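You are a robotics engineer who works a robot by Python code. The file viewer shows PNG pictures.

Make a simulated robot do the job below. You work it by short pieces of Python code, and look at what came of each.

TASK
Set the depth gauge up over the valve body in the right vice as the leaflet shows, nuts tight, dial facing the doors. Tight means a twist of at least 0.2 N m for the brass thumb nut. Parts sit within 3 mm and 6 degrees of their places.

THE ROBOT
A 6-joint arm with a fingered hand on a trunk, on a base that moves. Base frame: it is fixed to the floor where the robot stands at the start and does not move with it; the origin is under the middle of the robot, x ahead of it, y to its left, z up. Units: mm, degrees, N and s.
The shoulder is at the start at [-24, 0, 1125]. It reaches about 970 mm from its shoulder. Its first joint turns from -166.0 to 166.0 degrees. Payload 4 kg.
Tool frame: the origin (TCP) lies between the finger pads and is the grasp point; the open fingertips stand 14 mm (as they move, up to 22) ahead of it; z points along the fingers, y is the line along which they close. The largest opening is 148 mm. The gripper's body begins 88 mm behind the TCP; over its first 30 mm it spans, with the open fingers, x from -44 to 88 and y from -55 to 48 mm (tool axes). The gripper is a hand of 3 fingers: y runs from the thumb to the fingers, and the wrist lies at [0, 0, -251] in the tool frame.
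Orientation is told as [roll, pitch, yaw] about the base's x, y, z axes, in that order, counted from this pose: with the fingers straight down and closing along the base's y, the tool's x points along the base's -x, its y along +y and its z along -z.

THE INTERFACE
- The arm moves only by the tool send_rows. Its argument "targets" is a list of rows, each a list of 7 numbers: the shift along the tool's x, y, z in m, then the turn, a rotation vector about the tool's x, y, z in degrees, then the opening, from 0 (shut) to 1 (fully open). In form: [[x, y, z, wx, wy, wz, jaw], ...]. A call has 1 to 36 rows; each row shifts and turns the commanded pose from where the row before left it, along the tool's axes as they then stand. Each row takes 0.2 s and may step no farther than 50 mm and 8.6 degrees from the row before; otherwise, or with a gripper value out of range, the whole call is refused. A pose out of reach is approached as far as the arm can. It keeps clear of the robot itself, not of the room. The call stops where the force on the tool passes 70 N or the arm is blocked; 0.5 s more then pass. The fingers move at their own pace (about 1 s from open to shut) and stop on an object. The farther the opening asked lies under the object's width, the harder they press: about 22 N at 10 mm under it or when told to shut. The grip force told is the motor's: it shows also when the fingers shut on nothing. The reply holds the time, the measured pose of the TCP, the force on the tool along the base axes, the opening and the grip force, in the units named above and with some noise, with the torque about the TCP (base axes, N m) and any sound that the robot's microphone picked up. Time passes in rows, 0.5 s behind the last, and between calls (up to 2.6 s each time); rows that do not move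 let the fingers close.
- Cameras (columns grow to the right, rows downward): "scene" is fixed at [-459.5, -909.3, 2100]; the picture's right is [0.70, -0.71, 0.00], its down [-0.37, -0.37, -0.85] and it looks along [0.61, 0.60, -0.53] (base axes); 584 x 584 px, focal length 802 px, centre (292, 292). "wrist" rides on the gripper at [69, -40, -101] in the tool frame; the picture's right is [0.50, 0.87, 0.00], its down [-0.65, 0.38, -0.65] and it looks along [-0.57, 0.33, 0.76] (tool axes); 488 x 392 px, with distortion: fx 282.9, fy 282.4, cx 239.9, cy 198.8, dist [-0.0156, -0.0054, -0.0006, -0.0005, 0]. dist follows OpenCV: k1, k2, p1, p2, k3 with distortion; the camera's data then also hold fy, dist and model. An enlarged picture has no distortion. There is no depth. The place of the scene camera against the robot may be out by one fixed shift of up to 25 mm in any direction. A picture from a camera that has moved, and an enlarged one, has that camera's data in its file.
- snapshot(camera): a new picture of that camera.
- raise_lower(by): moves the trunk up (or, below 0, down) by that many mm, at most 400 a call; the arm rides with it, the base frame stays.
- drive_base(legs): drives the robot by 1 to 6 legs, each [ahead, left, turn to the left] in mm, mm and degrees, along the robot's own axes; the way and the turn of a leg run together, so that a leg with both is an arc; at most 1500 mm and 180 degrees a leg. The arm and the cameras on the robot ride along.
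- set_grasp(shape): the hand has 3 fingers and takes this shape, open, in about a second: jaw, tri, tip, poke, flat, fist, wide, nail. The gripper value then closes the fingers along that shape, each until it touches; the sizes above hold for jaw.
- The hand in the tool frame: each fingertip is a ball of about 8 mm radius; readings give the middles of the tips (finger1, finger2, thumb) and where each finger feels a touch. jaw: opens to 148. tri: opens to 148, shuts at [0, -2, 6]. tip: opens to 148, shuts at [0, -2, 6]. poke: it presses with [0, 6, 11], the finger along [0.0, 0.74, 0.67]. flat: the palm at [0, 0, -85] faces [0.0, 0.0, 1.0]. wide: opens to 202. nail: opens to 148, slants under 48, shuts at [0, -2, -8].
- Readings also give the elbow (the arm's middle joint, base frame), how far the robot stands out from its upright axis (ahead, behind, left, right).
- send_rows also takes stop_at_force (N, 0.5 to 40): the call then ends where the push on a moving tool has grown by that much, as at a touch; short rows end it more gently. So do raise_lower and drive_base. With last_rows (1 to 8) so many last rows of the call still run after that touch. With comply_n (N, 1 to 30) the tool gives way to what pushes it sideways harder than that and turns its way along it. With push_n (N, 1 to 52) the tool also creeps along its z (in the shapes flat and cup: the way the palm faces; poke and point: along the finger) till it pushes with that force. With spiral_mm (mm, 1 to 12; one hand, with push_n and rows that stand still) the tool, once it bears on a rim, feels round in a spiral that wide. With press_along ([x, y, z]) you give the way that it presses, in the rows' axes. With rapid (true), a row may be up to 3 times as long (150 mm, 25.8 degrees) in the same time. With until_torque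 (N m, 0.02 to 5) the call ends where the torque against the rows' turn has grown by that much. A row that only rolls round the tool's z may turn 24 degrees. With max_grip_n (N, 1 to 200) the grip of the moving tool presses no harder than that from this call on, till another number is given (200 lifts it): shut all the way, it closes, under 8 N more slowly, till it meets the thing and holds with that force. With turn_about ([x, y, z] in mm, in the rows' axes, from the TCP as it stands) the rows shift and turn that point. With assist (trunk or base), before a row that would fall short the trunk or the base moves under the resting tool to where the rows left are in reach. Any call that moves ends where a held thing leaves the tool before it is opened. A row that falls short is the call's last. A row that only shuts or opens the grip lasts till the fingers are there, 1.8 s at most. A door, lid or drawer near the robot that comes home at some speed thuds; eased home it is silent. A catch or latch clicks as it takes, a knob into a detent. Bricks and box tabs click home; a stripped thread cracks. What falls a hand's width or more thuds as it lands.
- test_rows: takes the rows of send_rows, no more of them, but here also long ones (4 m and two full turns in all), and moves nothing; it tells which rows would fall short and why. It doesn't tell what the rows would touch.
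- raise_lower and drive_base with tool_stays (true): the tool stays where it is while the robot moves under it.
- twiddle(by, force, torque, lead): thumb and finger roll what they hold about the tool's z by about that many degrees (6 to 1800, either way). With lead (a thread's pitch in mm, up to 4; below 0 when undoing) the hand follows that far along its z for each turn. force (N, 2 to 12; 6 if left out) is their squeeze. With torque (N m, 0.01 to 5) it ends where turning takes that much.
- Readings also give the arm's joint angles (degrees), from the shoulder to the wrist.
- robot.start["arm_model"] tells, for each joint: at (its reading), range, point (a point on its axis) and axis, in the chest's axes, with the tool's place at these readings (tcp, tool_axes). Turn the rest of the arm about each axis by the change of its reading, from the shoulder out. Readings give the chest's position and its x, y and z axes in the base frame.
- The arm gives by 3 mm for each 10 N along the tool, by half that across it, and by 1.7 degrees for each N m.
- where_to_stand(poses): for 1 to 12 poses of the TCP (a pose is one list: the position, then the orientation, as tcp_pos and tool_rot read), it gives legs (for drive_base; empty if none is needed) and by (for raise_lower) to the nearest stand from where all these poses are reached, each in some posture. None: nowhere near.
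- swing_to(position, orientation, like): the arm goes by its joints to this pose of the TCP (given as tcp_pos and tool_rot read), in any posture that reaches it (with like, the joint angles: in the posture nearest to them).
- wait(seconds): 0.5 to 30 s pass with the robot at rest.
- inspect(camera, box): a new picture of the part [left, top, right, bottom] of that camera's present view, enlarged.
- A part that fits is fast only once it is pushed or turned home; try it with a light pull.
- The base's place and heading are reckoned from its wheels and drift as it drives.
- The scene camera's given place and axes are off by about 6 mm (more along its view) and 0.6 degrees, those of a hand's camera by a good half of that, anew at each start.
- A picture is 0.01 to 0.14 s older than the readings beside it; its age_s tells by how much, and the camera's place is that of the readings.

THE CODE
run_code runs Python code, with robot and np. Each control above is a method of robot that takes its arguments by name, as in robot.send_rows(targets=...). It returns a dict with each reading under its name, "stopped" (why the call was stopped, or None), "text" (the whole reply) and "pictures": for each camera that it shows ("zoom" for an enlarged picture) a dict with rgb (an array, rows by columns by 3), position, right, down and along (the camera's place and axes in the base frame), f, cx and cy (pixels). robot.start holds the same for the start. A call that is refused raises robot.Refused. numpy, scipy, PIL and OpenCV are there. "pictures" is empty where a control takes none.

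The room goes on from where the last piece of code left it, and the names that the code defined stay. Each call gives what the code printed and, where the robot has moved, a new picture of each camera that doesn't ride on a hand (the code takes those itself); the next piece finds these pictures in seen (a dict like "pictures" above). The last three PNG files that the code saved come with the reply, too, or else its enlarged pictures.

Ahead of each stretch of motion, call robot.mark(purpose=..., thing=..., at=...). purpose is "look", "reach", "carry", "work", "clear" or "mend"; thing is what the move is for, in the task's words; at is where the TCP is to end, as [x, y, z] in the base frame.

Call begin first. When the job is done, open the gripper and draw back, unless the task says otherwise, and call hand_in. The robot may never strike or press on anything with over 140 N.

Request:
begin()

```text
The code runs in /workdir/runs/start0.
clock: 0.0
tcp_pos: [336.6, 75.9, 1331.0]
tool_rot: [-0.1, -0.1, 0.0]
force: [0.4, -0.5, -0.2]
ft_torque: [0.01, 0.02, 0.02]
width: 148.1
gripper_force: 0.1
shape: jaw
fingertips: [[71.0, 41.3, 5.7], [-71.1, 41.0, 6.5], [0.0, -82.0, 5.5]]
joint angles: [-14.1, -8.4, 0.0, 83.7, -1.9, 97.3, -76.3]
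elbow: [9.6, -3.9, 1502.6]
trunk travel left (down, up): [-275.0, 42.0]
robot x, y, heading: [1.1, -1.9, -0.4]
stands out: [420.0, 278.0, 336.0, 260.0]
chest position: [-53.7, 0.0, 1128.9]
chest axes: [[0.9912, 0.0, -0.1322], [0.0, 1.0, 0.0], [0.1322, 0.0, 0.9912]]
at 0 s; pictures: scene
```

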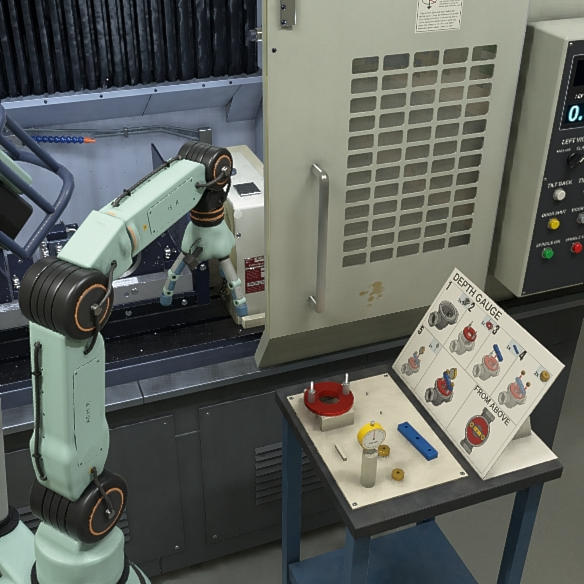

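```python
from PIL import Image
import json
print(robot.start.keys())
print(robot.start['arm_model'])
print(robot.start['text'])
def sv(r,name,key=None):
    p=r['pictures']
    k=key or list(p.keys())[0]
    Image.fromarray(p[k]['rgb']).save(name)
    return p[k]
z1=sv(robot.inspect(camera='scene',box=[385,260,575,490]),'a.png')
z2=sv(robot.inspect(camera='scene',box=[285,360,455,510]),'b.png')
w0=sv(robot.snapshot(camera='wrist'),'c.png')
print({k:v for k,v in z1.items() if k!='rgb'}, z1['rgb'].shape)
print({k:v for k,v in w0.items() if k!='rgb'}, w0['rgb'].shape)
```

```text
dict_keys(['stopped', 'text', 'clock', 'tcp_pos', 'tool_rot', 'force', 'ft_torque', 'width', 'gripper_force', 'shape', 'fingertips', 'joint angles', 'elbow', 'trunk travel left (down, up)', 'robot x, y, heading', 'stands out', 'chest position', 'chest axes', 'pictures', 'arm_model'])
{'at': [-14.1, -8.43, 0.0, 83.72, -1.87, 97.31, -76.26], 'range': [[-164.0, 164.0], [-84.0, 118.0], [0.0, 0.0], [2.0, 147.0], [-164.0, 164.0], [-115.0, 115.0], [-172.0, 172.0]], 'point': [[30.0, 0.0, -167.5], [30.0, 0.0, 0.0], [14.0, -4.0, 111.1], [13.2, -4.2, 375.9], [107.6, 19.5, 440.8], [328.1, 74.8, 500.5], [337.4, 74.8, 431.1]], 'axis': [[0.0, 0.0, -1.0], [-0.2435, 0.9699, 0.0], [0.0, 0.0, 0.0], [-0.2435, 0.9699, 0.0], [0.9381, 0.2356, 0.254], [-0.2354, 0.9714, -0.0316], [0.1328, 0.0, -0.9911]], 'slides': [False, False, False, False, False, False, False], 'tcp': [361.4, 74.8, 252.0], 'tool_axes': [[-0.9911, 0.0, -0.1328], [0.0001, 1.0, 0.0], [0.1328, 0.0, -0.9911]]}
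clock: 0.0
tcp_pos: [336.6, 75.9, 1331.0]
tool_rot: [-0.1, -0.1, 0.0]
force: [0.4, -0.5, -0.2]
ft_torque: [0.01, 0.02, 0.02]
width: 148.1
gripper_force: 0.1
shape: jaw
fingertips: [[71.0, 41.3, 5.7], [-71.1, 41.0, 6.5], [0.0, -82.0, 5.5]]
joint angles: [-14.1, -8.4, 0.0, 83.7, -1.9, 97.3, -76.3]
elbow: [9.6, -3.9, 1502.6]
trunk travel left (down, up): [-275.0, 42.0]
robot x, y, heading: [1.1, -1.9, -0.4]
stands out: [420.0, 278.0, 336.0, 260.0]
chest position: [-53.7, 0.0, 1128.9]
chest axes: [[0.9912, 0.0, -0.1322], [0.0, 1.0, 0.0], [0.1322, 0.0, 0.9912]]
{'position': array([-459.5, -909.3, 2100. ]), 'right': array([ 0.703 , -0.7112,  0.    ]), 'down': array([-0.3738, -0.3695, -0.8507]), 'along': array([ 0.6051,  0.5981, -0.5256]), 'f': 2037.1, 'cx': -157.4, 'cy': 81.3, 'age_s': 0.018} (584, 584, 3)
{'position': array([ 268.3,   34.1, 1431.4]), 'right': array([-4.995e-01,  8.664e-01,  3.000e-04]), 'down': array([0.6554, 0.3776, 0.6541]), 'along': array([ 0.5666,  0.3269, -0.7564]), 'f': 282.9, 'cx': 239.9, 'cy': 198.8, 'fy': 282.4, 'dist': array([-0.0156, -0.0054, -0.0006, -0.0005,  0.    ]), 'model': 'radial', 'age_s': 0.018} (392, 488, 3)
at 0 s; pictures: a.png, b.png, c.png
```

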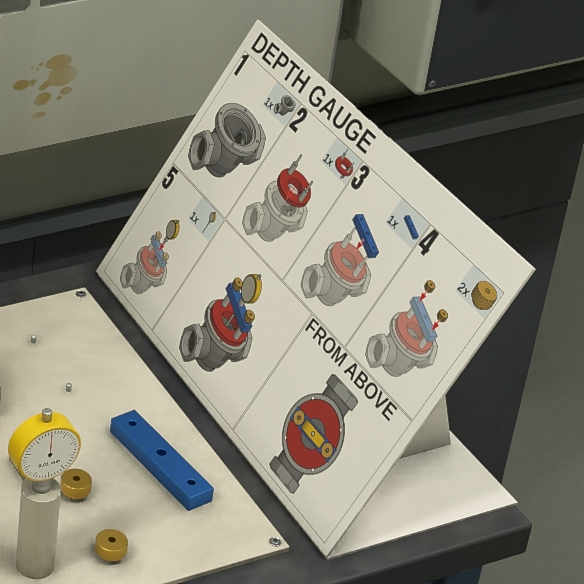

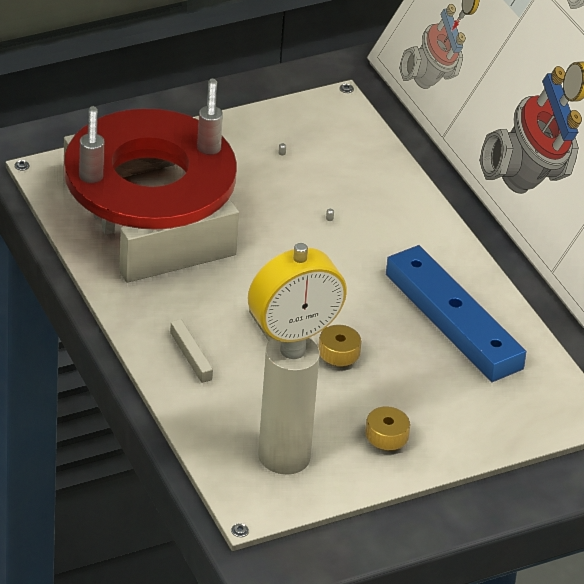

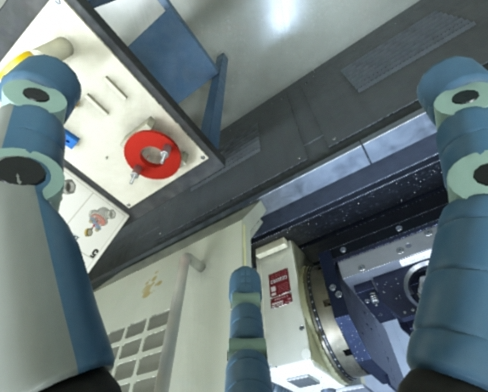

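```python
z=sv(robot.inspect(camera='scene',box=[420,285,500,365]),'a.png')
z=sv(robot.inspect(camera='scene',box=[465,330,560,425]),'b.png')
z=sv(robot.inspect(camera='scene',box=[395,335,475,415]),'c.png')
```

```text
at 0 s; pictures: a.png, b.png, c.png
```

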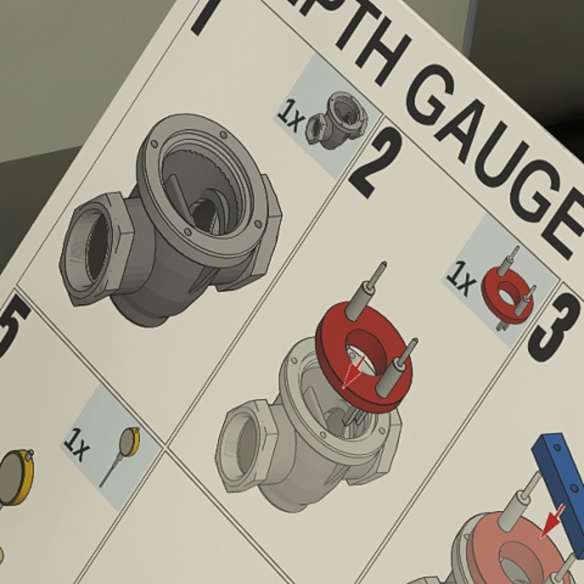

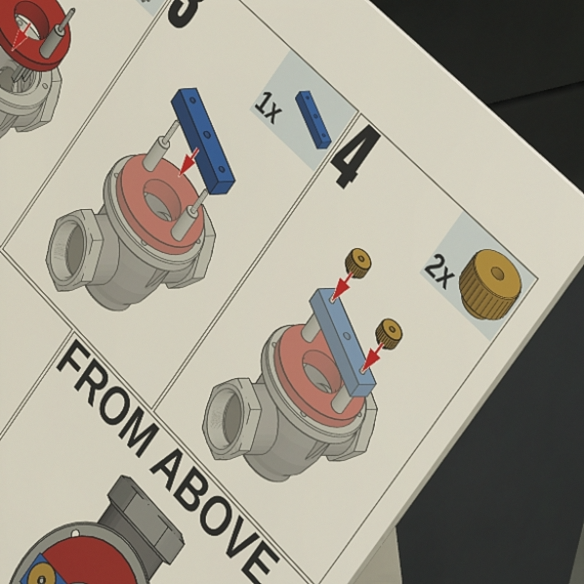

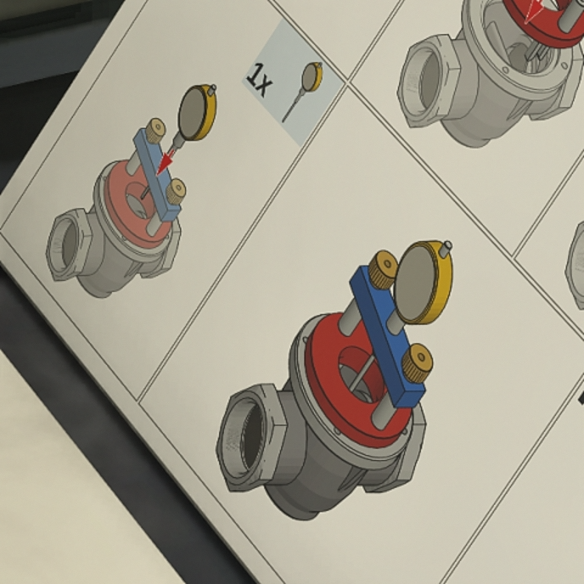

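```python
z=sv(robot.inspect(camera='scene',box=[445,385,525,465]),'a.png')
z=sv(robot.inspect(camera='scene',box=[0,100,290,390]),'b.png')
z=sv(robot.inspect(camera='wrist',box=[290,190,488,392]),'c.png')
```

```text
at 0 s; pictures: a.png, b.png, c.png
```

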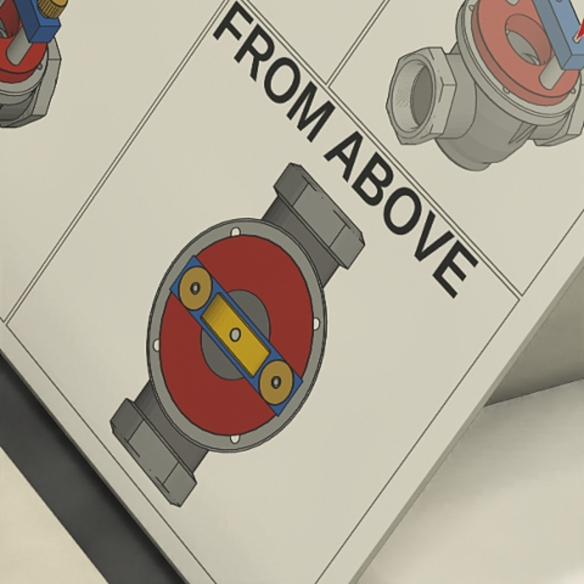

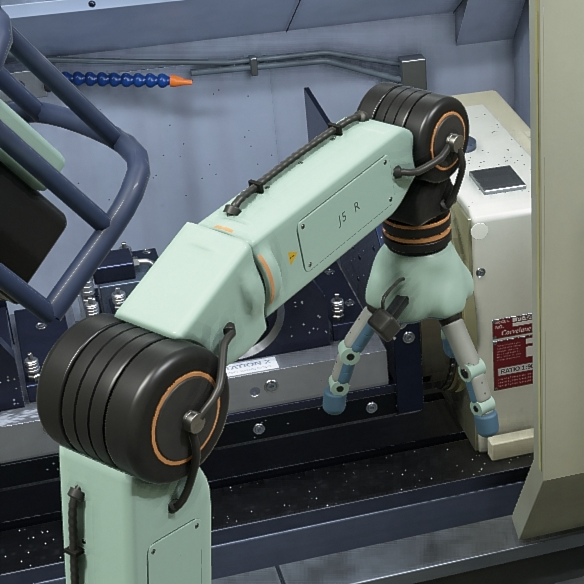

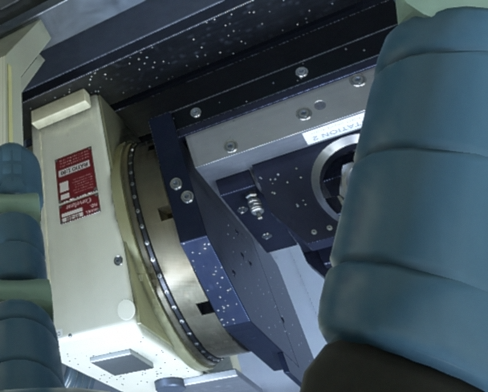

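```python
import cv2
from scipy.spatial.transform import Rotation as Rot
R0=np.array([[-1,0,0],[0,1,0],[0,0,-1.]])
def Rof(rpy): return Rot.from_euler('xyz',rpy,degrees=True).as_matrix()@R0
def rpyof(R): return Rot.from_matrix(R@R0.T).as_euler('xyz',degrees=True)
def ray(p,u,v):
    if 'dist' in p and p.get('dist') is not None:
        K=np.array([[p['f'],0,p['cx']],[0,p.get('fy',p['f']),p['cy']],[0,0,1]])
        x,y=cv2.undistortPoints(np.array([[[u,v]]],float),K,np.array(p['dist'],float))[0,0]
    else:
        x=(u-p['cx'])/p['f']; y=(v-p['cy'])/p.get('fy',p['f'])
    d=np.array(p['along'])+x*np.array(p['right'])+y*np.array(p['down'])
    return np.array(p['position'],float), d/np.linalg.norm(d)
def onz(p,u,v,z):
    o,d=ray(p,u,v); return o+d*(z-o[2])/d[2]
def tri(*obs):
    A=np.zeros((3,3));b=np.zeros(3);rs=[]
    for p,u,v in obs:
        o,d=ray(p,u,v);M=np.eye(3)-np.outer(d,d);A+=M;b+=M@o;rs.append((o,d))
    X=np.linalg.solve(A,b)
    return X,[float(np.linalg.norm(np.cross(X-o,d))) for o,d in rs]
def proj(p,X):
    X=np.atleast_2d(np.array(X,float))-np.array(p['position'])
    x=X@np.array(p['right']);y=X@np.array(p['down']);z=X@np.array(p['along'])
    x=x/z;y=y/z
    if 'dist' in p and p.get('dist') is not None:
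        k1,k2,p1,p2,k3=p['dist'];r2=x*x+y*y;c=1+k1*r2+k2*r2*r2+k3*r2**3
        x,y=x*c+2*p1*x*y+p2*(r2+2*x*x),y*c+p1*(r2+2*y*y)+2*p2*x*y
    return np.stack([p['f']*x+p['cx'],p.get('fy',p['f'])*y+p['cy']],-1)
np.set_printoptions(precision=1,suppress=True)
wz1=sv(robot.inspect(camera='wrist',box=[110,110,210,200]),'a.png')
wz2=sv(robot.inspect(camera='wrist',box=[0,0,240,240]),'b.png')
sz1=sv(robot.inspect(camera='scene',box=[290,360,390,460]),'c.png')
print(wz1['rgb'].shape,wz2['rgb'].shape,{k:v for k,v in wz1.items() if k!='rgb'})
```

```text
(392, 488, 3) (392, 488, 3) {'position': array([ 268.3,   34.1, 1431.4]), 'right': array([-0.5,  0.9,  0. ]), 'down': array([0.7, 0.4, 0.7]), 'along': array([ 0.6,  0.3, -0.8]), 'f': 1222.8, 'cx': 590.4, 'cy': 386.0, 'age_s': 0.018}
at 0 s; pictures: a.png, b.png, c.png
```

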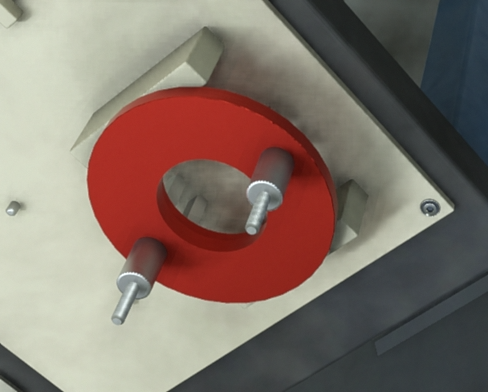

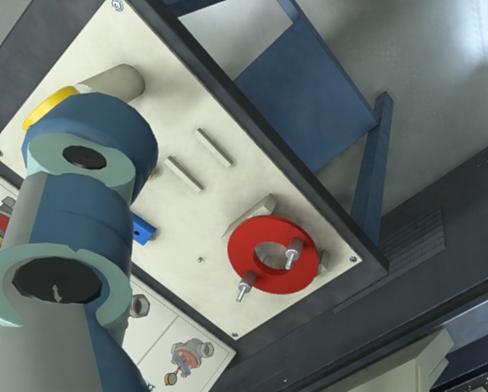

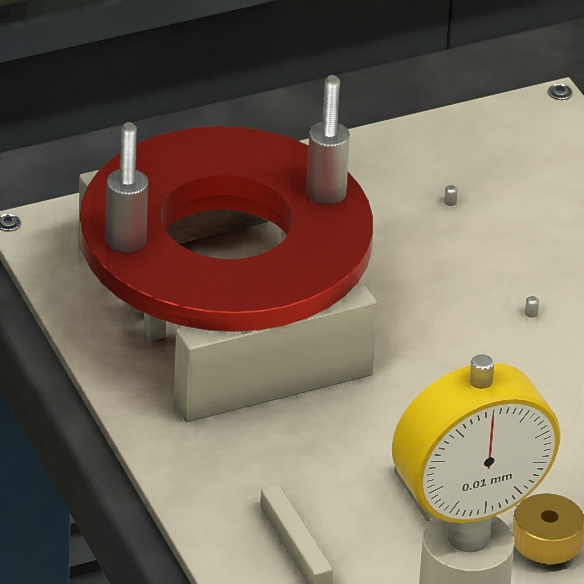

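```python
print(tri((sz1,129,126),(wz1,254,229)))
print(tri((sz1,332,79),(wz1,118,319)))
print(tri((sz1,9,221),(wz1,430,207)))
print(tri((sz1,451,188),(wz1,10,211)))
print(tri((sz1,560,91),(wz2,235,334)))
print(tri((z2,240,529),(wz2,118,6)))
print(tri((sz1,127,177),(wz1,264,194)))
print(tri((sz1,329,131),(wz1,133,285)))
```

```text
(array([586.5,  56. , 990.6]), [5.610927609314032, 5.610927609313842])
(array([660.6,  18.9, 993.5]), [5.64040288810609, 5.640402888106247])
(array([603.5, 136.1, 887.8]), [6.05381966738401, 6.053819667383534])
(array([655.9, -41.4, 969.3]), [1.343878422539812, 1.3438784225396858])
(array([821.9,  29.2, 893.9]), [5.595743058555603, 5.595743058555717])
(array([ 454.7, -190.2,  886.1]), [5.116960834709173, 5.116960834709319])
(array([584.5,  54.8, 967.2]), [5.338402886315043, 5.33840288631477])
(array([660.2,  18.6, 968.4]), [5.742260738453137, 5.742260738453212])
at 0 s; pictures: none, as the robot has not moved
```

```python
sz2=sv(robot.inspect(camera='scene',box=[180,220,350,390]),'a.png')
wz3=sv(robot.inspect(camera='wrist',box=[150,170,350,330]),'b.png')
sz3=sv(robot.inspect(camera='scene',box=[0,200,200,400]),'c.png')
s0=robot.start['pictures']['scene']
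```

```text
at 0 s; pictures: a.png, b.png, c.png
```

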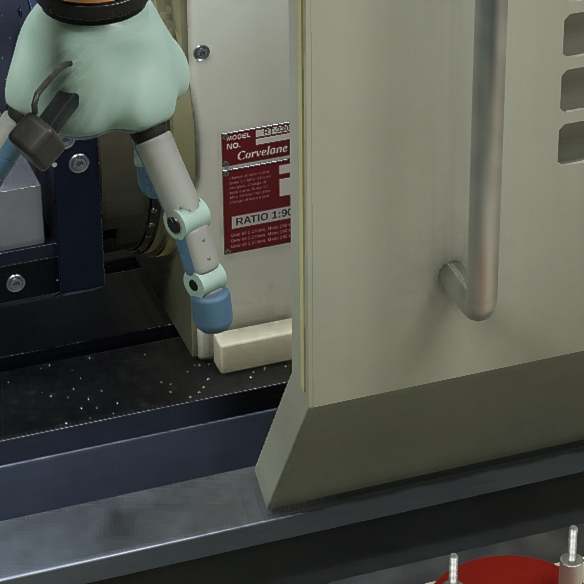

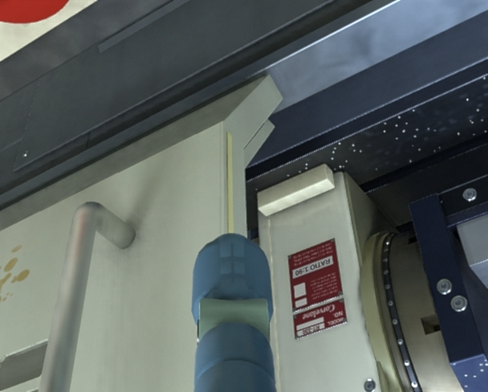

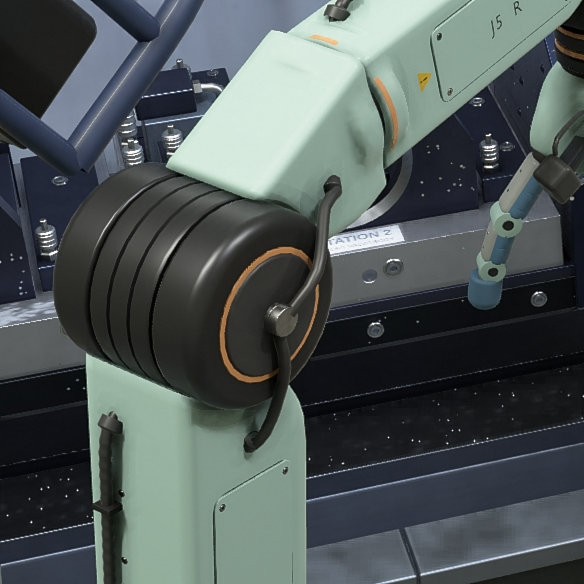

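```python
wz4=sv(robot.inspect(camera='wrist',box=[290,190,488,392]),'c.png')
print('door low corner',tri((sz2,270,510),(wz3,268,74)))
print('door knee',tri((sz2,313,407),(wz3,221,122)))
print('handle foot',tri((sz2,452,275),(wz3,127,237)))
print('handle bend',tri((sz2,483,308),(wz3,87,213)))
print('screw on housing',tri((sz2,202,53),(wz3,369,385)))
print('label corner',tri((sz2,224,254),(wz3,334,239)))
print('screw a',tri((sz3,540,298),(wz4,196,113)))
print('screw b',tri((sz3,376,330),(wz4,301,73)))
print('screw c',tri((sz3,393,267),(wz4,304,114)))
print('nipple',tri((sz3,489,140),(wz4,258,212)))
print('station label corner',tri((sz3,402,241),(wz4,304,133)))
```

```text
door low corner (array([711.1, 365.2, 795.6]), [7.5308864659552155, 7.530886465955488])
door knee (array([666.5, 270.2, 963.6]), [6.499721939795455, 6.499721939795299])
handle foot (array([ 751.6,  218.8, 1060.9]), [5.272640429896592, 5.272640429896818])
handle bend (array([ 736.6,  174.3, 1060.7]), [5.796786619021678, 5.796786619021808])
screw on housing (array([ 724. ,  449. , 1157.6]), [0.29324302569431604, 0.29324302569421284])
label corner (array([763.6, 472.8, 963.8]), [7.187506959364098, 7.1875069593639385])
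screw a (array([722.8, 688.2, 851.5]), [5.507963607650178, 5.507963607650146])
screw b (array([563.3, 747.7, 860.5]), [0.9127300710326469, 0.912730071032547])
screw c (array([592.8, 752.1, 918.3]), [0.3069000340421342, 0.3069000340420904])
nipple (array([736.7, 772.3, 998.3]), [5.4916722411714955, 5.491672241171639])
station label corner (array([608.8, 756.4, 940.1]), [1.5380598476592022, 1.5380598476598237])
at 0 s; pictures: c.png
```

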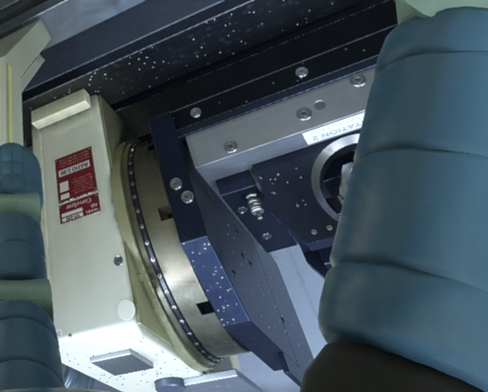

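```python
yaw=-26.5
cart=[[623,37,940,0,0,yaw],[540,-170,1020,0,0,yaw],[690,-190,900,0,0,yaw]]
valve=[[620,850,1050,0,0,yaw],[620,850,1120,0,0,yaw]]
for ps in (cart,valve,cart+valve,valve+[[620,850,1250,0,0,yaw]],cart+valve+[[620,850,1250,0,0,yaw]]):
    r=robot.where_to_stand(poses=ps); print(r['text'])
print(r.keys())
```

```text
legs: [[150.0, -75.0, 0.0]]
by: 0.0
legs: None
by: None
legs: None
by: None
legs: None
by: None
legs: None
by: None
dict_keys(['stopped', 'text', 'legs', 'by', 'pictures'])
at 0 s; pictures: scene
```

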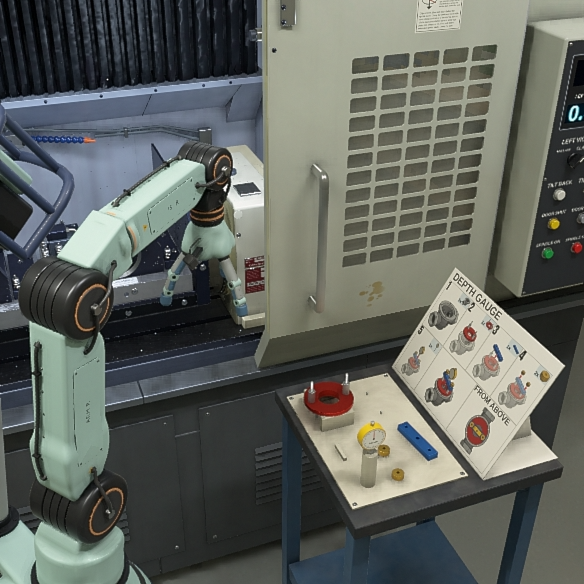

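```python
th=np.radians(-26.5)
eA=np.array([np.cos(th),np.sin(th),0]); eN=np.array([-np.sin(th),np.cos(th),0]); eZ=np.array([0,0,1.])
def M(a,n,z): return a*eA+n*eN+z*eZ
def toM(X): X=np.array(X,float); return np.array([X@eA,X@eN,X[2]])
print(toM([620,850,1050]))
for n in (700,800,850,900,950,1000,1050):
    out=[]
    for z in (1000,1100):
        r=robot.where_to_stand(poses=[list(M(180,n,z))+[0,0,60]]); out.append((r['legs'],r['by']))
    print(n,out)
for tilt in (10,20,30,45):
    R=Rot.from_rotvec(np.radians(tilt)*eA).as_matrix()@Rof([0,0,63.5])
    r=robot.where_to_stand(poses=[list(M(180,1040,1050))+list(rpyof(R))]); print(tilt,R[:,2],r['legs'],r['by'])
```

```text
[ 175.6 1037.3 1050. ]
700 [([[150.0, 150.0, 0.0]], 0.0), ([[150.0, 150.0, 0.0]], 0.0)]
800 [([[150.0, 225.0, 0.0]], 0.0), ([[225.0, 225.0, 0.0]], 0.0)]
850 [([[150.0, 300.0, 0.0]], 0.0), ([[300.0, 225.0, 0.0]], 0.0)]
900 [([[225.0, 300.0, 0.0]], 0.0), ([[225.0, 300.0, 0.0]], 0.0)]
950 [([[225.0, 300.0, 0.0]], 0.0), ([[225.0, 300.0, 0.0]], 0.0)]
1000 [([[225.0, 300.0, 0.0]], 0.0), ([[225.0, 300.0, 0.0], [0.0, 0.0, -30.0]], 0.0)]
1050 [([[225.0, 300.0, 0.0], [0.0, 0.0, -90.0]], 0.0), (None, None)]
10 [ 0.1  0.2 -1. ] [[225.0, 300.0, 0.0]] 0.0
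20 [ 0.2  0.3 -0.9] [[225.0, 300.0, 0.0]] 0.0
30 [ 0.2  0.4 -0.9] [[225.0, 300.0, 0.0]] 0.0
45 [ 0.3  0.6 -0.7] [[150.0, 300.0, 0.0]] 0.0
at 0 s; pictures: scene
```

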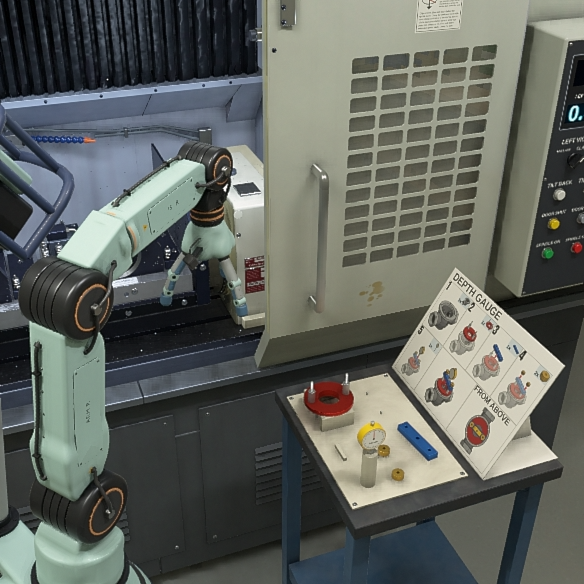

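```python
from scipy.spatial.transform import Slerp
ST={'last':robot.start,'jaw':1.0}
def upd(r):
    if 'tcp_pos' in r: ST['last']=r
    return r
def cur():
    r=ST['last']; return np.array(r['tcp_pos'],float),Rof(r['tool_rot'])
def brief(r):
    ks=['clock','tcp_pos','tool_rot','force','ft_torque','width','gripper_force','joint angles']
    print('stopped:',r.get('stopped'),'|',' '.join(f"{k}={np.array(r[k]).tolist()}" for k in ks if k in r))
def dense(wps,blend=60):
    # wps: [(p,R,jaw)], corners rounded by quadratic blends in (position, rotvec, jaw)
    Rr=wps[0][1]; V=[]; prev=np.zeros(3)
    for p,R,j in wps:
        V.append(np.r_[p,Rot.from_matrix(R@Rr.T).as_rotvec(),j])
    V=np.array(V); out=[V[0]]
    def seg(a,b):
        for t in np.linspace(0,1,60)[1:]: out.append(a+(b-a)*t)
    last=V[0]
    for i in range(1,len(V)-1):
        b=blend[i-1] if hasattr(blend,'__len__') else blend
        l1=np.linalg.norm(V[i,:3]-V[i-1,:3])+1e-6; l2=np.linalg.norm(V[i+1,:3]-V[i,:3])+1e-6
        a=V[i]+(V[i-1]-V[i])*min(0.5,b/l1); c=V[i]+(V[i+1]-V[i])*min(0.5,b/l2)
        seg(last,a)
        for t in np.linspace(0,1,40)[1:]: out.append((1-t)**2*a+2*t*(1-t)*V[i]+t*t*c)
        last=c
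    seg(last,V[-1])
    return np.array(out),Rr
def plan(wps,v=40,w=7,blend=60,ramp=3,start=None,nmin=1):
    p0,Ra=start if start is not None else cur()
    j=ST['jaw']; W=[(p0,Ra,j)]
    for x in wps:
        if len(x)>2 and x[2] is not None: j=x[2]
        W.append((np.array(x[0],float),x[1],j))
    D,Rr=dense(W,blend)
    Rs=Rot.from_rotvec(D[:,3:6])
    dp=np.linalg.norm(np.diff(D[:,:3],axis=0),axis=1); da=np.degrees((Rs[1:]*Rs[:-1].inv()).magnitude())
    s=np.r_[0,np.cumsum(np.maximum(dp/v,da/w)+1e-9)]; L=s[-1]
    n=nmin
    while True:
        k=np.arange(n)+0.5; sp=np.minimum(1,np.minimum(k,n-k)/ramp) if ramp>0 else np.ones(n)
        if sp.sum()>=L: break
        n+=1
    ss=np.cumsum(sp)/sp.sum()*L
    Q=np.stack([np.interp(ss,s,D[:,i]) for i in range(7)],1)
    rows=[];p=p0;R=Ra
    for q in Q:
        Rn=Rot.from_rotvec(q[3:6]).as_matrix()@Rr
        rows.append([float(x) for x in np.r_[R.T@(q[:3]-p)/1000,np.degrees(Rot.from_matrix(R.T@Rn).as_rotvec()),np.clip(q[6],0,1)]])
        p=q[:3];R=Rn
    return rows
def send(rows,quiet=False,**kw):
    for i in range(0,len(rows),36):
        r=upd(robot.send_rows(targets=rows[i:i+36],**kw)); ST['jaw']=rows[min(i+35,len(rows)-1)][6]
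        if not quiet: brief(r)
        if r.get('stopped'): break
    return r
def go(wps,v=40,w=7,blend=60,ramp=3,nmin=1,**kw):
    return send(plan(wps,v,w,blend,ramp,nmin=nmin),**kw)
Rm=Rof([0,0,-26.5])
rows=plan([([600,38,1180],Rm,1),([623,37,1070],Rm,1)])
print(len(rows)); print(robot.test_rows(targets=rows)['text'])
robot.mark(purpose='reach',thing='red ring of the depth gauge',at=[623,37,1070])
r=send(rows)
print(r['text'])
w1=sv(robot.snapshot(camera='wrist'),'a.png')
sz4=sv(robot.inspect(camera='scene',box=[20,170,200,350]),'b.png')
```

```text
14
every row is in reach
fingertips at the last pose, as now bent (base frame): [[578.0, 105.0, 1064.0], [706.0, 41.0, 1064.0], [587.0, -37.0, 1064.0]]
stopped: None | clock=3.1 tcp_pos=[626.1, 37.2, 1069.3] tool_rot=[-0.1, 0.3, -26.5] force=[0.2, -0.1, -0.3] ft_torque=[-0.02, 0.0, -0.02] width=148.1 gripper_force=0.1 joint angles=[-3.3, 41.1, 0.0, 51.6, -0.3, 80.1, -60.2]
clock: 3.1
tcp_pos: [626.1, 37.2, 1069.3]
tool_rot: [-0.1, 0.3, -26.5]
force: [0.2, -0.1, -0.3]
ft_torque: [-0.02, 0.0, -0.02]
width: 148.1
gripper_force: 0.1
shape: jaw
fingertips: [[71.0, 41.3, 5.7], [-71.1, 41.0, 6.5], [0.0, -82.0, 5.5]]
joint angles: [-3.3, 41.1, 0.0, 51.6, -0.3, 80.1, -60.2]
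elbow: [280.4, 17.1, 1345.1]
joints allow a turn about the tool's z of: [230.0, -110.0]
trunk travel left (down, up): [-275.0, 42.0]
robot x, y, heading: [1.1, -1.9, -0.4]
stands out: [717.0, 278.0, 336.0, 260.0]
chest position: [-53.6, 0.0, 1128.9]
chest axes: [[0.9912, 0.0, -0.1322], [0.0, 1.0, 0.0], [0.1322, 0.0, 0.9912]]
at 3 s; pictures: scene, a.png, b.png
```

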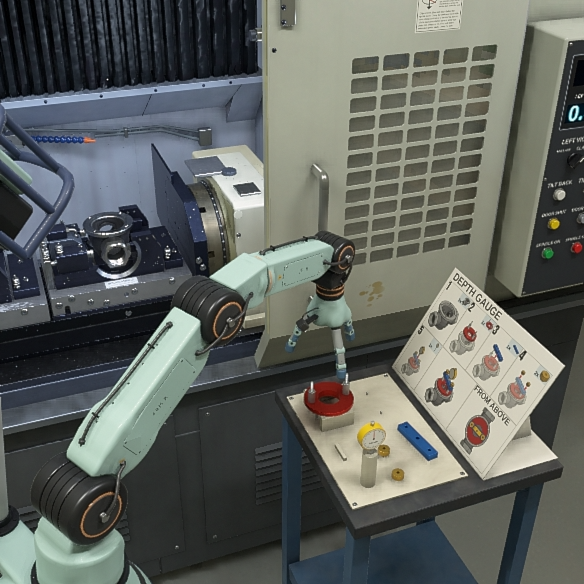

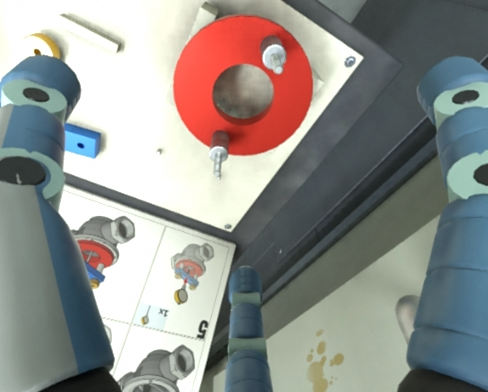

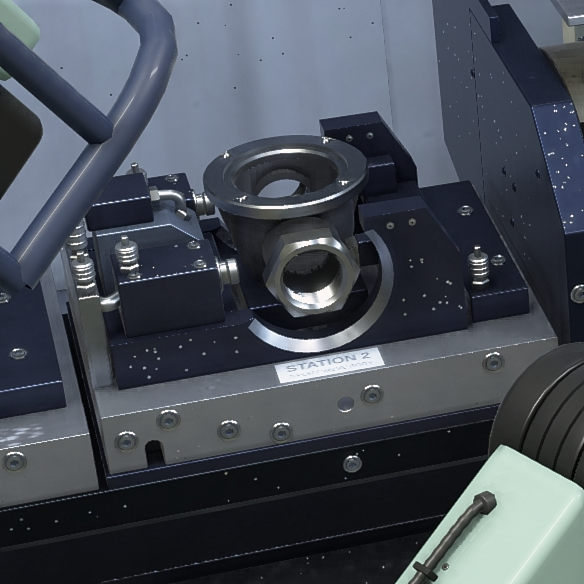

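```python
sz5=sv(robot.inspect(camera='scene',box=[70,195,150,275]),'a.png')
wz5=sv(robot.inspect(camera='wrist',box=[150,0,370,185]),'b.png')
wz6=sv(robot.inspect(camera='wrist',box=[60,200,240,392]),'c.png')
s1=seen['scene']
```

```text
at 3 s; pictures: a.png, b.png, c.png
```

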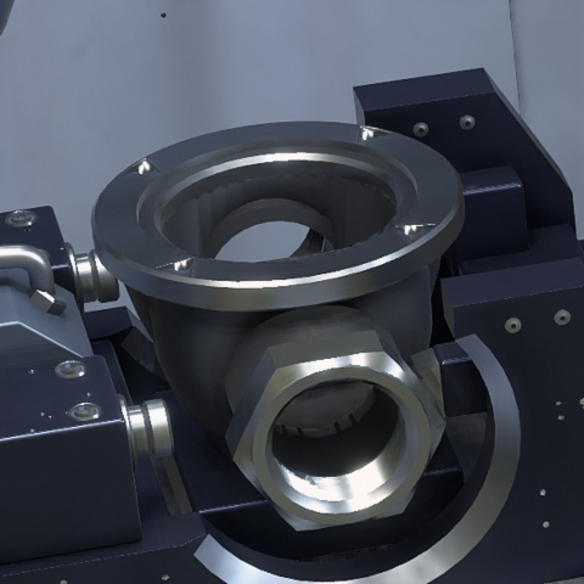

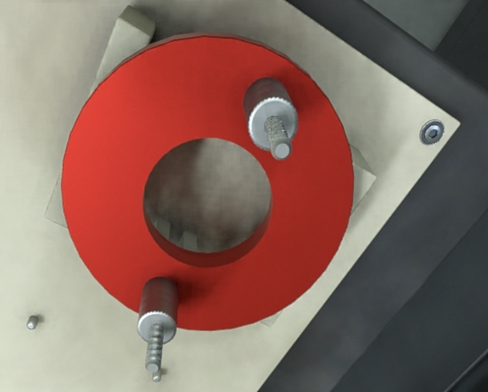

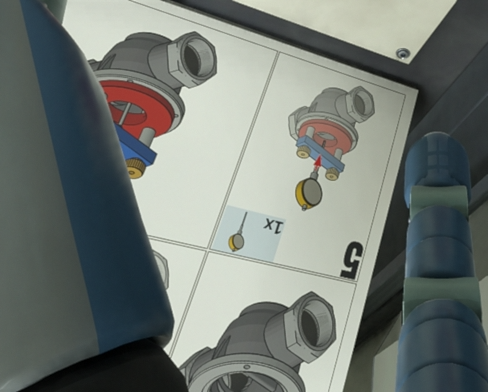

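```python
a=sv(robot.inspect(camera='scene',box=[445,312,490,357]),'a.png')
b=sv(robot.inspect(camera='scene',box=[298,385,348,435]),'b.png')
c=sv(robot.inspect(camera='wrist',box=[200,70,285,140]),'c.png')
```

```text
at 3 s; pictures: a.png, b.png, c.png
```

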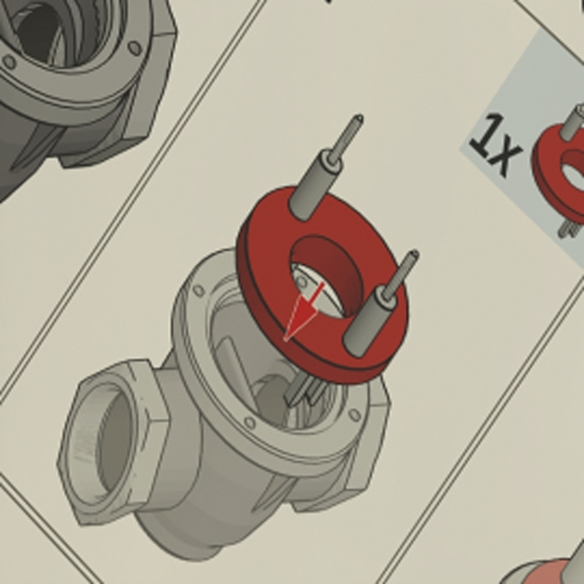

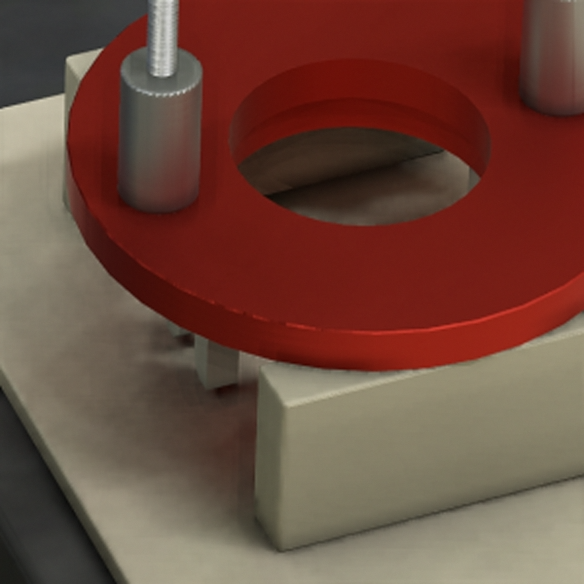

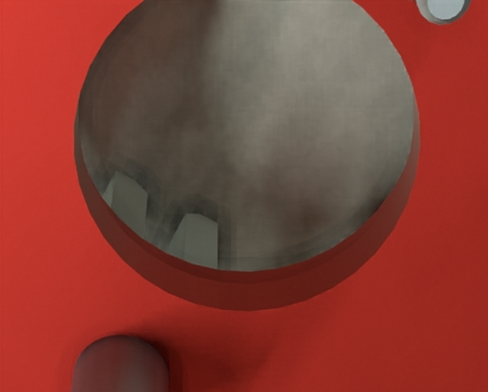

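```python
print('near stud',tri((wz5,282,150),(wz1,254,229)), tri((wz5,282,150),(sz1,129,126)))
print('far stud',tri((wz5,157,377),(wz1,118,319)), tri((wz5,157,377),(sz1,332,79)))
print('screw',tri((wz5,432,132),(wz1,430,207)),tri((wz5,432,132),(sz1,9,221)))
print('pin',tri((wz5,31,325),(wz1,10,211)),tri((wz5,31,325),(sz1,451,188)))
print('screw2',tri((wz6,402,54),(wz2,235,334)),tri((wz6,402,54),(sz1,560,91)))
# valve: use features seen by scene and the first wrist view
for nm,a,b in [('screw a',(sz4,580,0),None)]: pass
print('screw c',tri((sz4,372,394),(wz4,304,114)))
print('screw b',tri((sz4,352,464),(wz4,301,73)))
print('screw d',tri((sz4,493,362),(wz4,231,147)))
print('screw e',tri((sz4,281,431),(wz4,358,80)))
print('nipple',tri((sz4,478,248),(wz4,259,216)))
print('small screw1',tri((sz4,412,222),(wz4,314,232)))
print('small screw2',tri((sz4,390,226),(wz4,329,229)))
print('label corner',tri((sz4,383,364),(wz4,304,133)))
for z in (1040,1060,1080,1100,1120):
    H=[onz(sz5,*q,z) for q in [(143,166),(368,133),(410,231),(181,265)]]
    print(z,[toM(h) for h in H],toM(np.mean(H,0)))
```

```text
near stud (array([599.8,  57.3, 982.9]), [1.8332112531728029, 1.83321125317282]) (array([597.8,  63.9, 975.7]), [5.776379980363879, 5.776379980363775])
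far stud (array([727. ,  18.2, 928.9]), [2.1563057475109315, 2.1563057475109497]) (array([673.5,  25.3, 985.5]), [9.379978670095648, 9.37997867009571])
screw (array([614.8, 137.9, 883.2]), [2.4704978617801334, 2.470497861780173]) (array([617.9, 151. , 865. ]), [4.454278540724144, 4.454278540724158])
pin (array([737.8, -57.2, 868.9]), [0.26827749541530155, 0.2682774954152718]) (array([677.7, -29.5, 955.6]), [4.754078510910043, 4.7540785109102])
screw2 (array([ 544.4,   31.4, 1170.5]), [2.3677575325667277, 2.3677575325666993]) (array([827.6,  32.1, 892. ]), [8.103369889108622, 8.103369889108704])
screw c (array([592.4, 751.2, 918.9]), [0.32919312758717084, 0.3291931275871005])
screw b (array([564.5, 751. , 858.2]), [1.1690626136657691, 1.16906261366609])
screw d (array([787.6, 841.9, 828. ]), [1.393751997021037, 1.3937519970216543])
screw e (array([502.1, 755. , 919.6]), [0.16978927500317031, 0.16978927500346486])
nipple (array([ 727.7,  758.4, 1012.5]), [6.265852550356531, 6.26585255035623])
small screw1 (array([ 637.7,  722.4, 1086.3]), [6.548547894610484, 6.5485478946104765])
small screw2 (array([ 622.1,  731.8, 1085.8]), [7.248751894750102, 7.248751894749899])
label corner (array([604.8, 748.1, 946.1]), [1.2280228660126216, 1.2280228660127928])
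1040 [array([ 116.8, 1193.8, 1040. ]), array([ 207.6, 1194.8, 1040. ]), array([ 210.2, 1101. , 1040. ]), array([ 120.5, 1100.7, 1040. ])] [ 163.8 1147.6 1040. ]
1060 [array([ 114.5, 1152.1, 1060. ]), array([ 203.6, 1153. , 1060. ]), array([ 206.1, 1061. , 1060. ]), array([ 118.1, 1060.7, 1060. ])] [ 160.6 1106.7 1060. ]
1080 [array([ 112.2, 1110.3, 1080. ]), array([ 199.6, 1111.2, 1080. ]), array([ 202., 1021., 1080.]), array([ 115.8, 1020.7, 1080. ])] [ 157.4 1065.8 1080. ]
1100 [array([ 109.9, 1068.6, 1100. ]), array([ 195.6, 1069.5, 1100. ]), array([ 197.9,  981. , 1100. ]), array([ 113.4,  980.7, 1100. ])] [ 154.2 1024.9 1100. ]
1120 [array([ 107.6, 1026.8, 1120. ]), array([ 191.5, 1027.7, 1120. ]), array([ 193.9,  941. , 1120. ]), array([ 111. ,  940.7, 1120. ])] [ 151.   984.1 1120. ]
at 3 s; pictures: none, as the robot has not moved
```

```python
from PIL import ImageDraw
def mosaic(cam,pts,name,half=None,size=240):
    # one enlarged picture per point; returns pictures and crop offsets
    tiles=[];ps=[]
    for (u,v) in pts:
        W,H=(584,584) if cam=='scene' else (488,392)
        hw,hh=W/12,H/12
        l=min(max(u-hw,0),W-2*hw);t=min(max(v-hh,0),H-2*hh)
        p=list(robot.inspect(camera=cam,box=[l,t,l+2*hw,t+2*hh])['pictures'].values())[0]
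        ps.append(p)
    return ps
def crop_sheet(items,name,half=40,k=4,cols=3):
    # items: (picture,u,v,label); draws a cross at (u,v)
    n=len(items);rows=(n+cols-1)//cols;S=2*half*k
    im=Image.new('RGB',(cols*S,rows*S))
    for i,(p,u,v,lab) in enumerate(items):
        A=np.array([[k,0,S/2-0.5-k*u],[0,k,S/2-0.5-k*v]],float)
        t=Image.fromarray(cv2.warpAffine(p['rgb'],A,(S,S),flags=cv2.INTER_CUBIC))
        d=ImageDraw.Draw(t);c=S/2-0.5
        for a,b in ((-14,-4),(4,14)):
            d.line([(c+a,c),(c+b,c)],fill=(0,255,0));d.line([(c,c+a),(c,c+b)],fill=(0,255,0))
        d.text((3,3),f"{lab} {u:.1f},{v:.1f}",fill=(255,0,255))
        im.paste(t,((i%cols)*S,(i//cols)*S))
    im.save(name)
def same(pa,u,v,pb):
    o,d=ray(pa,u,v); return proj(pb,o+d*1000)[0]
wpts={'scr1':(351,61),'scr2':(228,227),'pin':(159,151),'studN':(279,70),'studF':(219,177),'barhole':(81,145),'nutA':(40,52)}
WP=dict(zip(wpts,mosaic('wrist',list(wpts.values()),None)))
crop_sheet([(WP[k],*same(w1,*wpts[k],WP[k]),k) for k in wpts],'a.png',half=50,k=3)
spts={'scr1':(291.5,398),'scr2':(386,375.5),'scr3':(355,504),'scr4':(464,474),'pinA':(367,392),'pinB':(381,411),'studN':(312,382),'studF':(347,373.5),'cap':(372.5,422)}
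SP=dict(zip(spts,mosaic('scene',list(spts.values()),None)))
crop_sheet([(SP[k],*same(s1,*spts[k],SP[k]),k) for k in spts],'b.png',half=50,k=3)
crop_sheet([(wz1,430,207,'scr1'),(wz1,254,229,'studN'),(wz1,118,319,'studF'),(wz1,10,211,'pin'),(wz2,235,334,'scr2'),(wz2,118,6,'scr3')],'c.png',half=25,k=6)
```

```text
at 3 s; pictures: a.png, b.png, c.png
```

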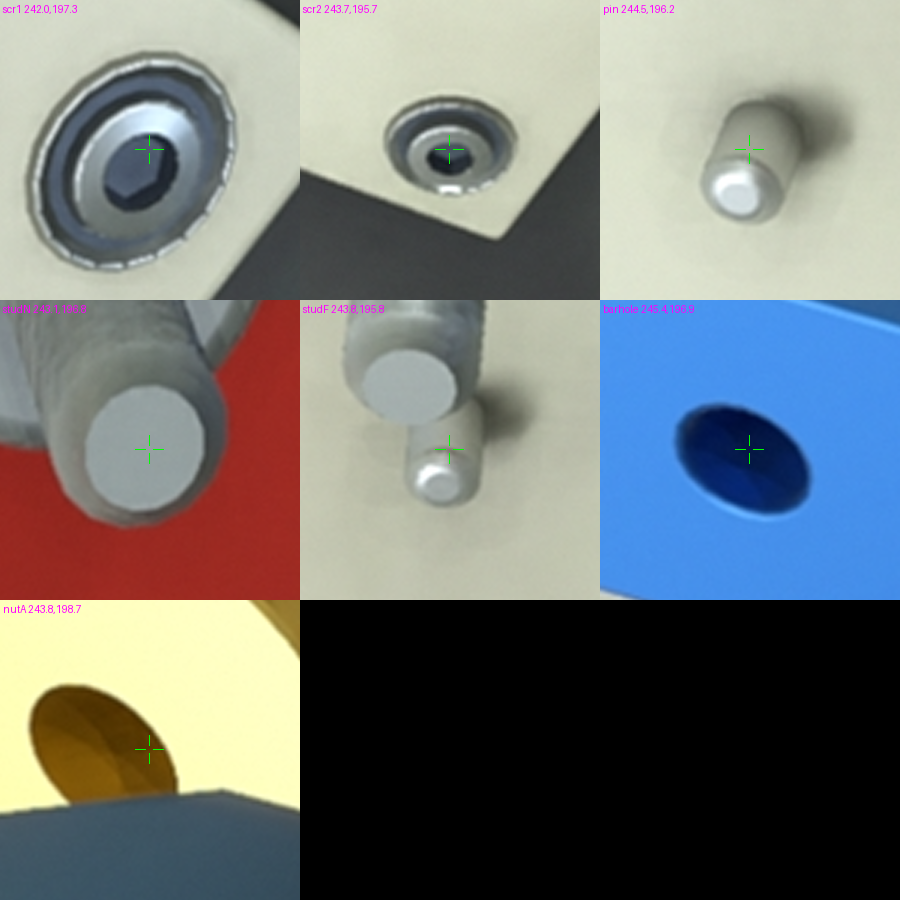

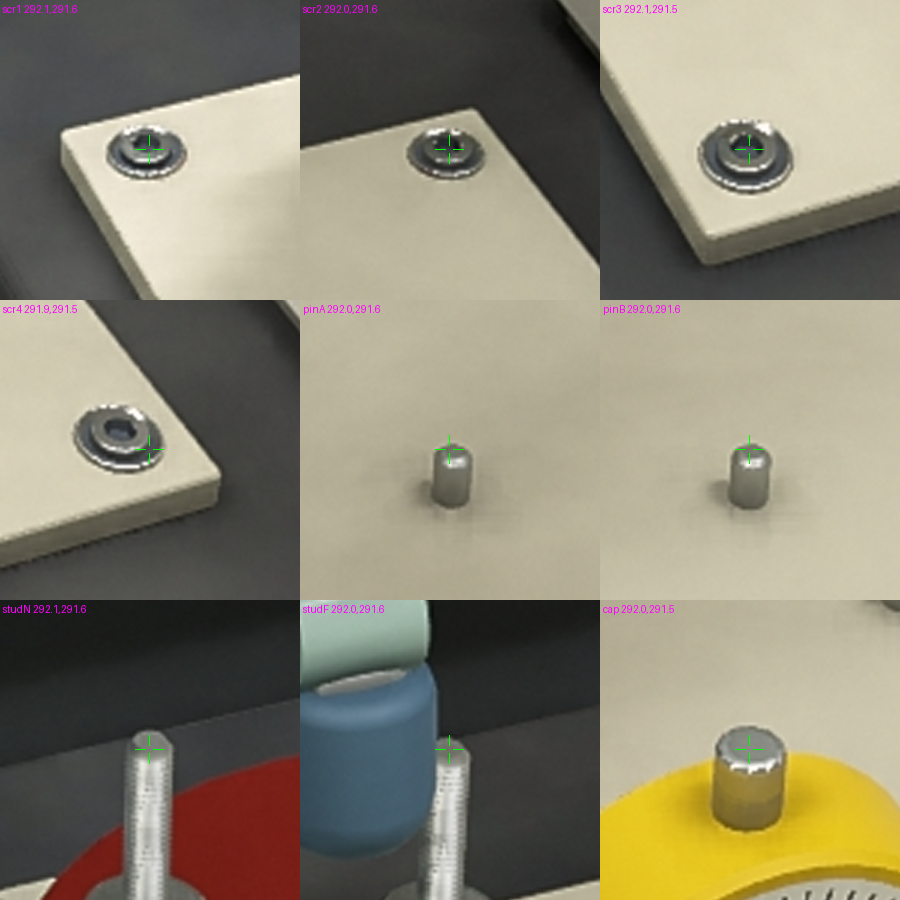

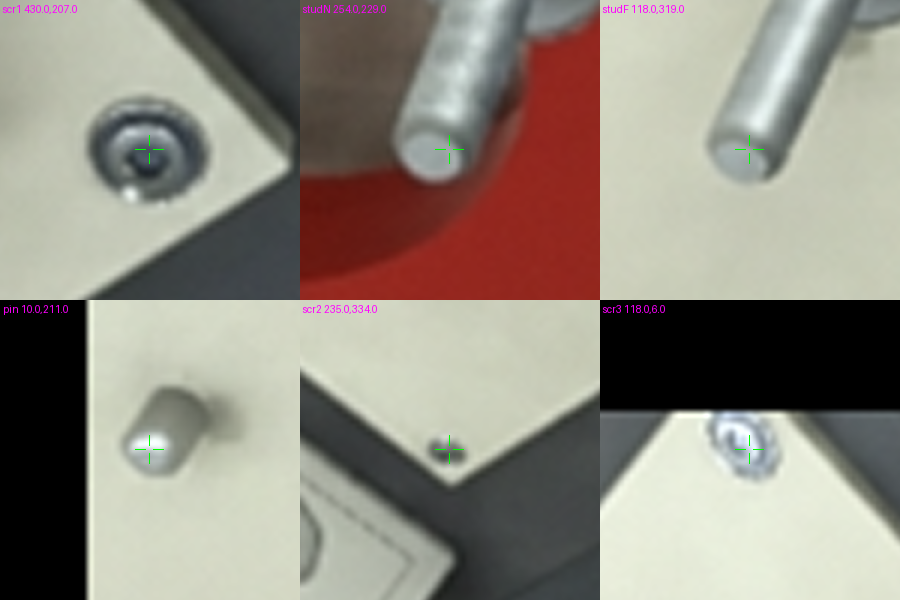

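```python
from scipy.optimize import least_squares
OBS=[]  # (name, picture, u, v, cam, sigma_px, stand)
def lite(p): return {k:v for k,v in p.items() if k!='rgb'}
def add(name,p,u,v,cam,sig=1.5,stand=0): OBS.append((name,lite(p),float(u),float(v),cam,sig,stand))
def sh(u0v0,X,Y,k,S=300): return u0v0[0]+((X%S)-(S/2-0.5))/k, u0v0[1]+((Y%S)-(S/2-0.5))/k
for nm,key,X,Y in [('scr1','scr1',141,172),('scr2','scr2',450,158),('pinB','pin',739,198),('studN','studN',146,448),('studF','studF',409,387),('pinA','studF',438,484),('barhole1','barhole',742,460)]:
    add(nm,WP[key],*sh(same(w1,*wpts[key],WP[key]),X,Y,3),'w')
for nm,X,Y in [('scr1',147,145),('scr2',446,146),('scr3',746,147),('scr4',120,429),('pinA',452,452),('pinB',750,452),('studN',149,740),('studF',448,746),('cap',750,744)]:
    add(nm,SP[nm],*sh(same(s1,*spts[nm],SP[nm]),X,Y,3),'s',1.0)
for nm,p,uv,X,Y in [('scr1',wz1,(430,207),147,160),('studN',wz1,(254,229),433,159),('studF',wz1,(118,319),742,161),('pinB',wz1,(10,211),148,453),('scr2',wz2,(235,334),447,452),('scr3',wz2,(118,6),742,443)]:
    add(nm,p,*sh(uv,X,Y,6),'w',1.0 if p is wz1 else 0.6)
add('barhole1',z2,416,264,'s',1.0)
def corr(p,c):
    B=np.array([p['right'],p['down'],p['along']]).T
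    q=dict(p); q['position']=np.array(p['position'])+B@c[:3]
    B2=B@Rot.from_rotvec(np.radians(c[3:6])).as_matrix()
    q['right'],q['down'],q['along']=B2.T; return q
def BA(extra=None,show=True):
    names=sorted({o[0] for o in OBS if sum(1 for q in OBS if q[0]==o[0])>=2})
    X0=[]
    for n in names:
        X0.append(PT[n] if n in PT else tri(*[(o[1],o[2],o[3]) for o in OBS if o[0]==n])[0])
    def res(x):
        cw,cs=x[:6],x[6:12];P=dict(zip(names,x[12:].reshape(-1,3)));r=[]
        for n,p,u,v,cam,sig,st in OBS:
            if n in P: r+=list((proj(corr(p,cw if cam=='w' else cs),P[n])[0]-[u,v])/sig)
        r+=list(cw/[2,2,3,.25,.25,.25])+list(cs/[14,14,16,.45,.45,.45])
        if extra: r+=extra(P)
        return np.array(r)
    s=least_squares(res,np.r_[np.zeros(12),np.ravel(X0)])
    C=np.linalg.inv(s.jac.T@s.jac);sd=np.sqrt(np.diag(C))
    CAL['w'],CAL['s']=s.x[:6],s.x[6:12]
    for i,n in enumerate(names):
        PT[n]=s.x[12+3*i:15+3*i]
        if show: print(n,PT[n],'M',toM(PT[n]),'sd',sd[12+3*i:15+3*i])
    print('cost',s.cost,'w',np.round(CAL['w'],2).tolist(),'s',np.round(CAL['s'],2).tolist())
    return s
PT={};CAL={}
def ex(P): return [(P['scr1'][2]-P['scr2'][2])/.3,(P['scr1'][2]-P['scr3'][2])/.3,(P['pinA'][2]-P['pinB'][2])/.3,(P['studN'][2]-P['studF'][2])/.3]
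s=BA(ex); print(np.round(s.fun,1))
```

```text
barhole1 [ 716.8 -132.4  902.2] M [700.6 201.3 902.2] sd [2.  1.7 3. ]
pinA [757.5  16.2 894.4] M [670.7 352.5 894.4] sd [2.3 1.8 3.1]
pinB [726.5 -52.  894.4] M [673.3 277.6 894.4] sd [2.1 1.7 3. ]
scr1 [618.3 136.  887.6] M [492.7 397.6 887.6] sd [2.2 1.9 3.1]
scr2 [848.9  31.4 887.6] M [745.7 406.9 887.6] sd [2.6 2.  3.1]
scr3 [ 467.3 -193.8  887.6] M [504.6  35.  887.6] sd [1.8 1.7 3.1]
studF [679.2  19.3 991.5] M [599.2 320.3 991.5] sd [2.2 1.7 2.9]
studN [600.6  55.1 991.5] M [512.9 317.2 991.5] sd [2.1 1.7 2.9]
cost 7.6447276786209715 w [-2.53, 0.6, 1.93, -0.35, 0.08, -0.43] s [-5.4, -7.82, -12.22, 0.11, 0.57, -0.47]
[ 0.1 -0.   0.1 -0.4 -0.2 -0.5 -0.   0.1 -0.2  0.4  0.1 -0.1  0.1 -0.3
 -0.1 -0.2  0.2  0.2 -0.1  0.   0.1  0.1  0.3 -0.2 -0.1 -0.1 -0.7  0.6
 -0.3 -0.1  0.1 -0.4  0.1  0.2  0.3  0.6  0.1  1.  -0.2  0.1  0.6 -0.6
 -1.3  0.3  0.6 -1.4  0.3 -1.7 -0.4 -0.6 -0.8  0.2  1.3 -1.  -0.1  0.
  0.1  0. ]
at 3 s; pictures: none, as the robot has not moved
```

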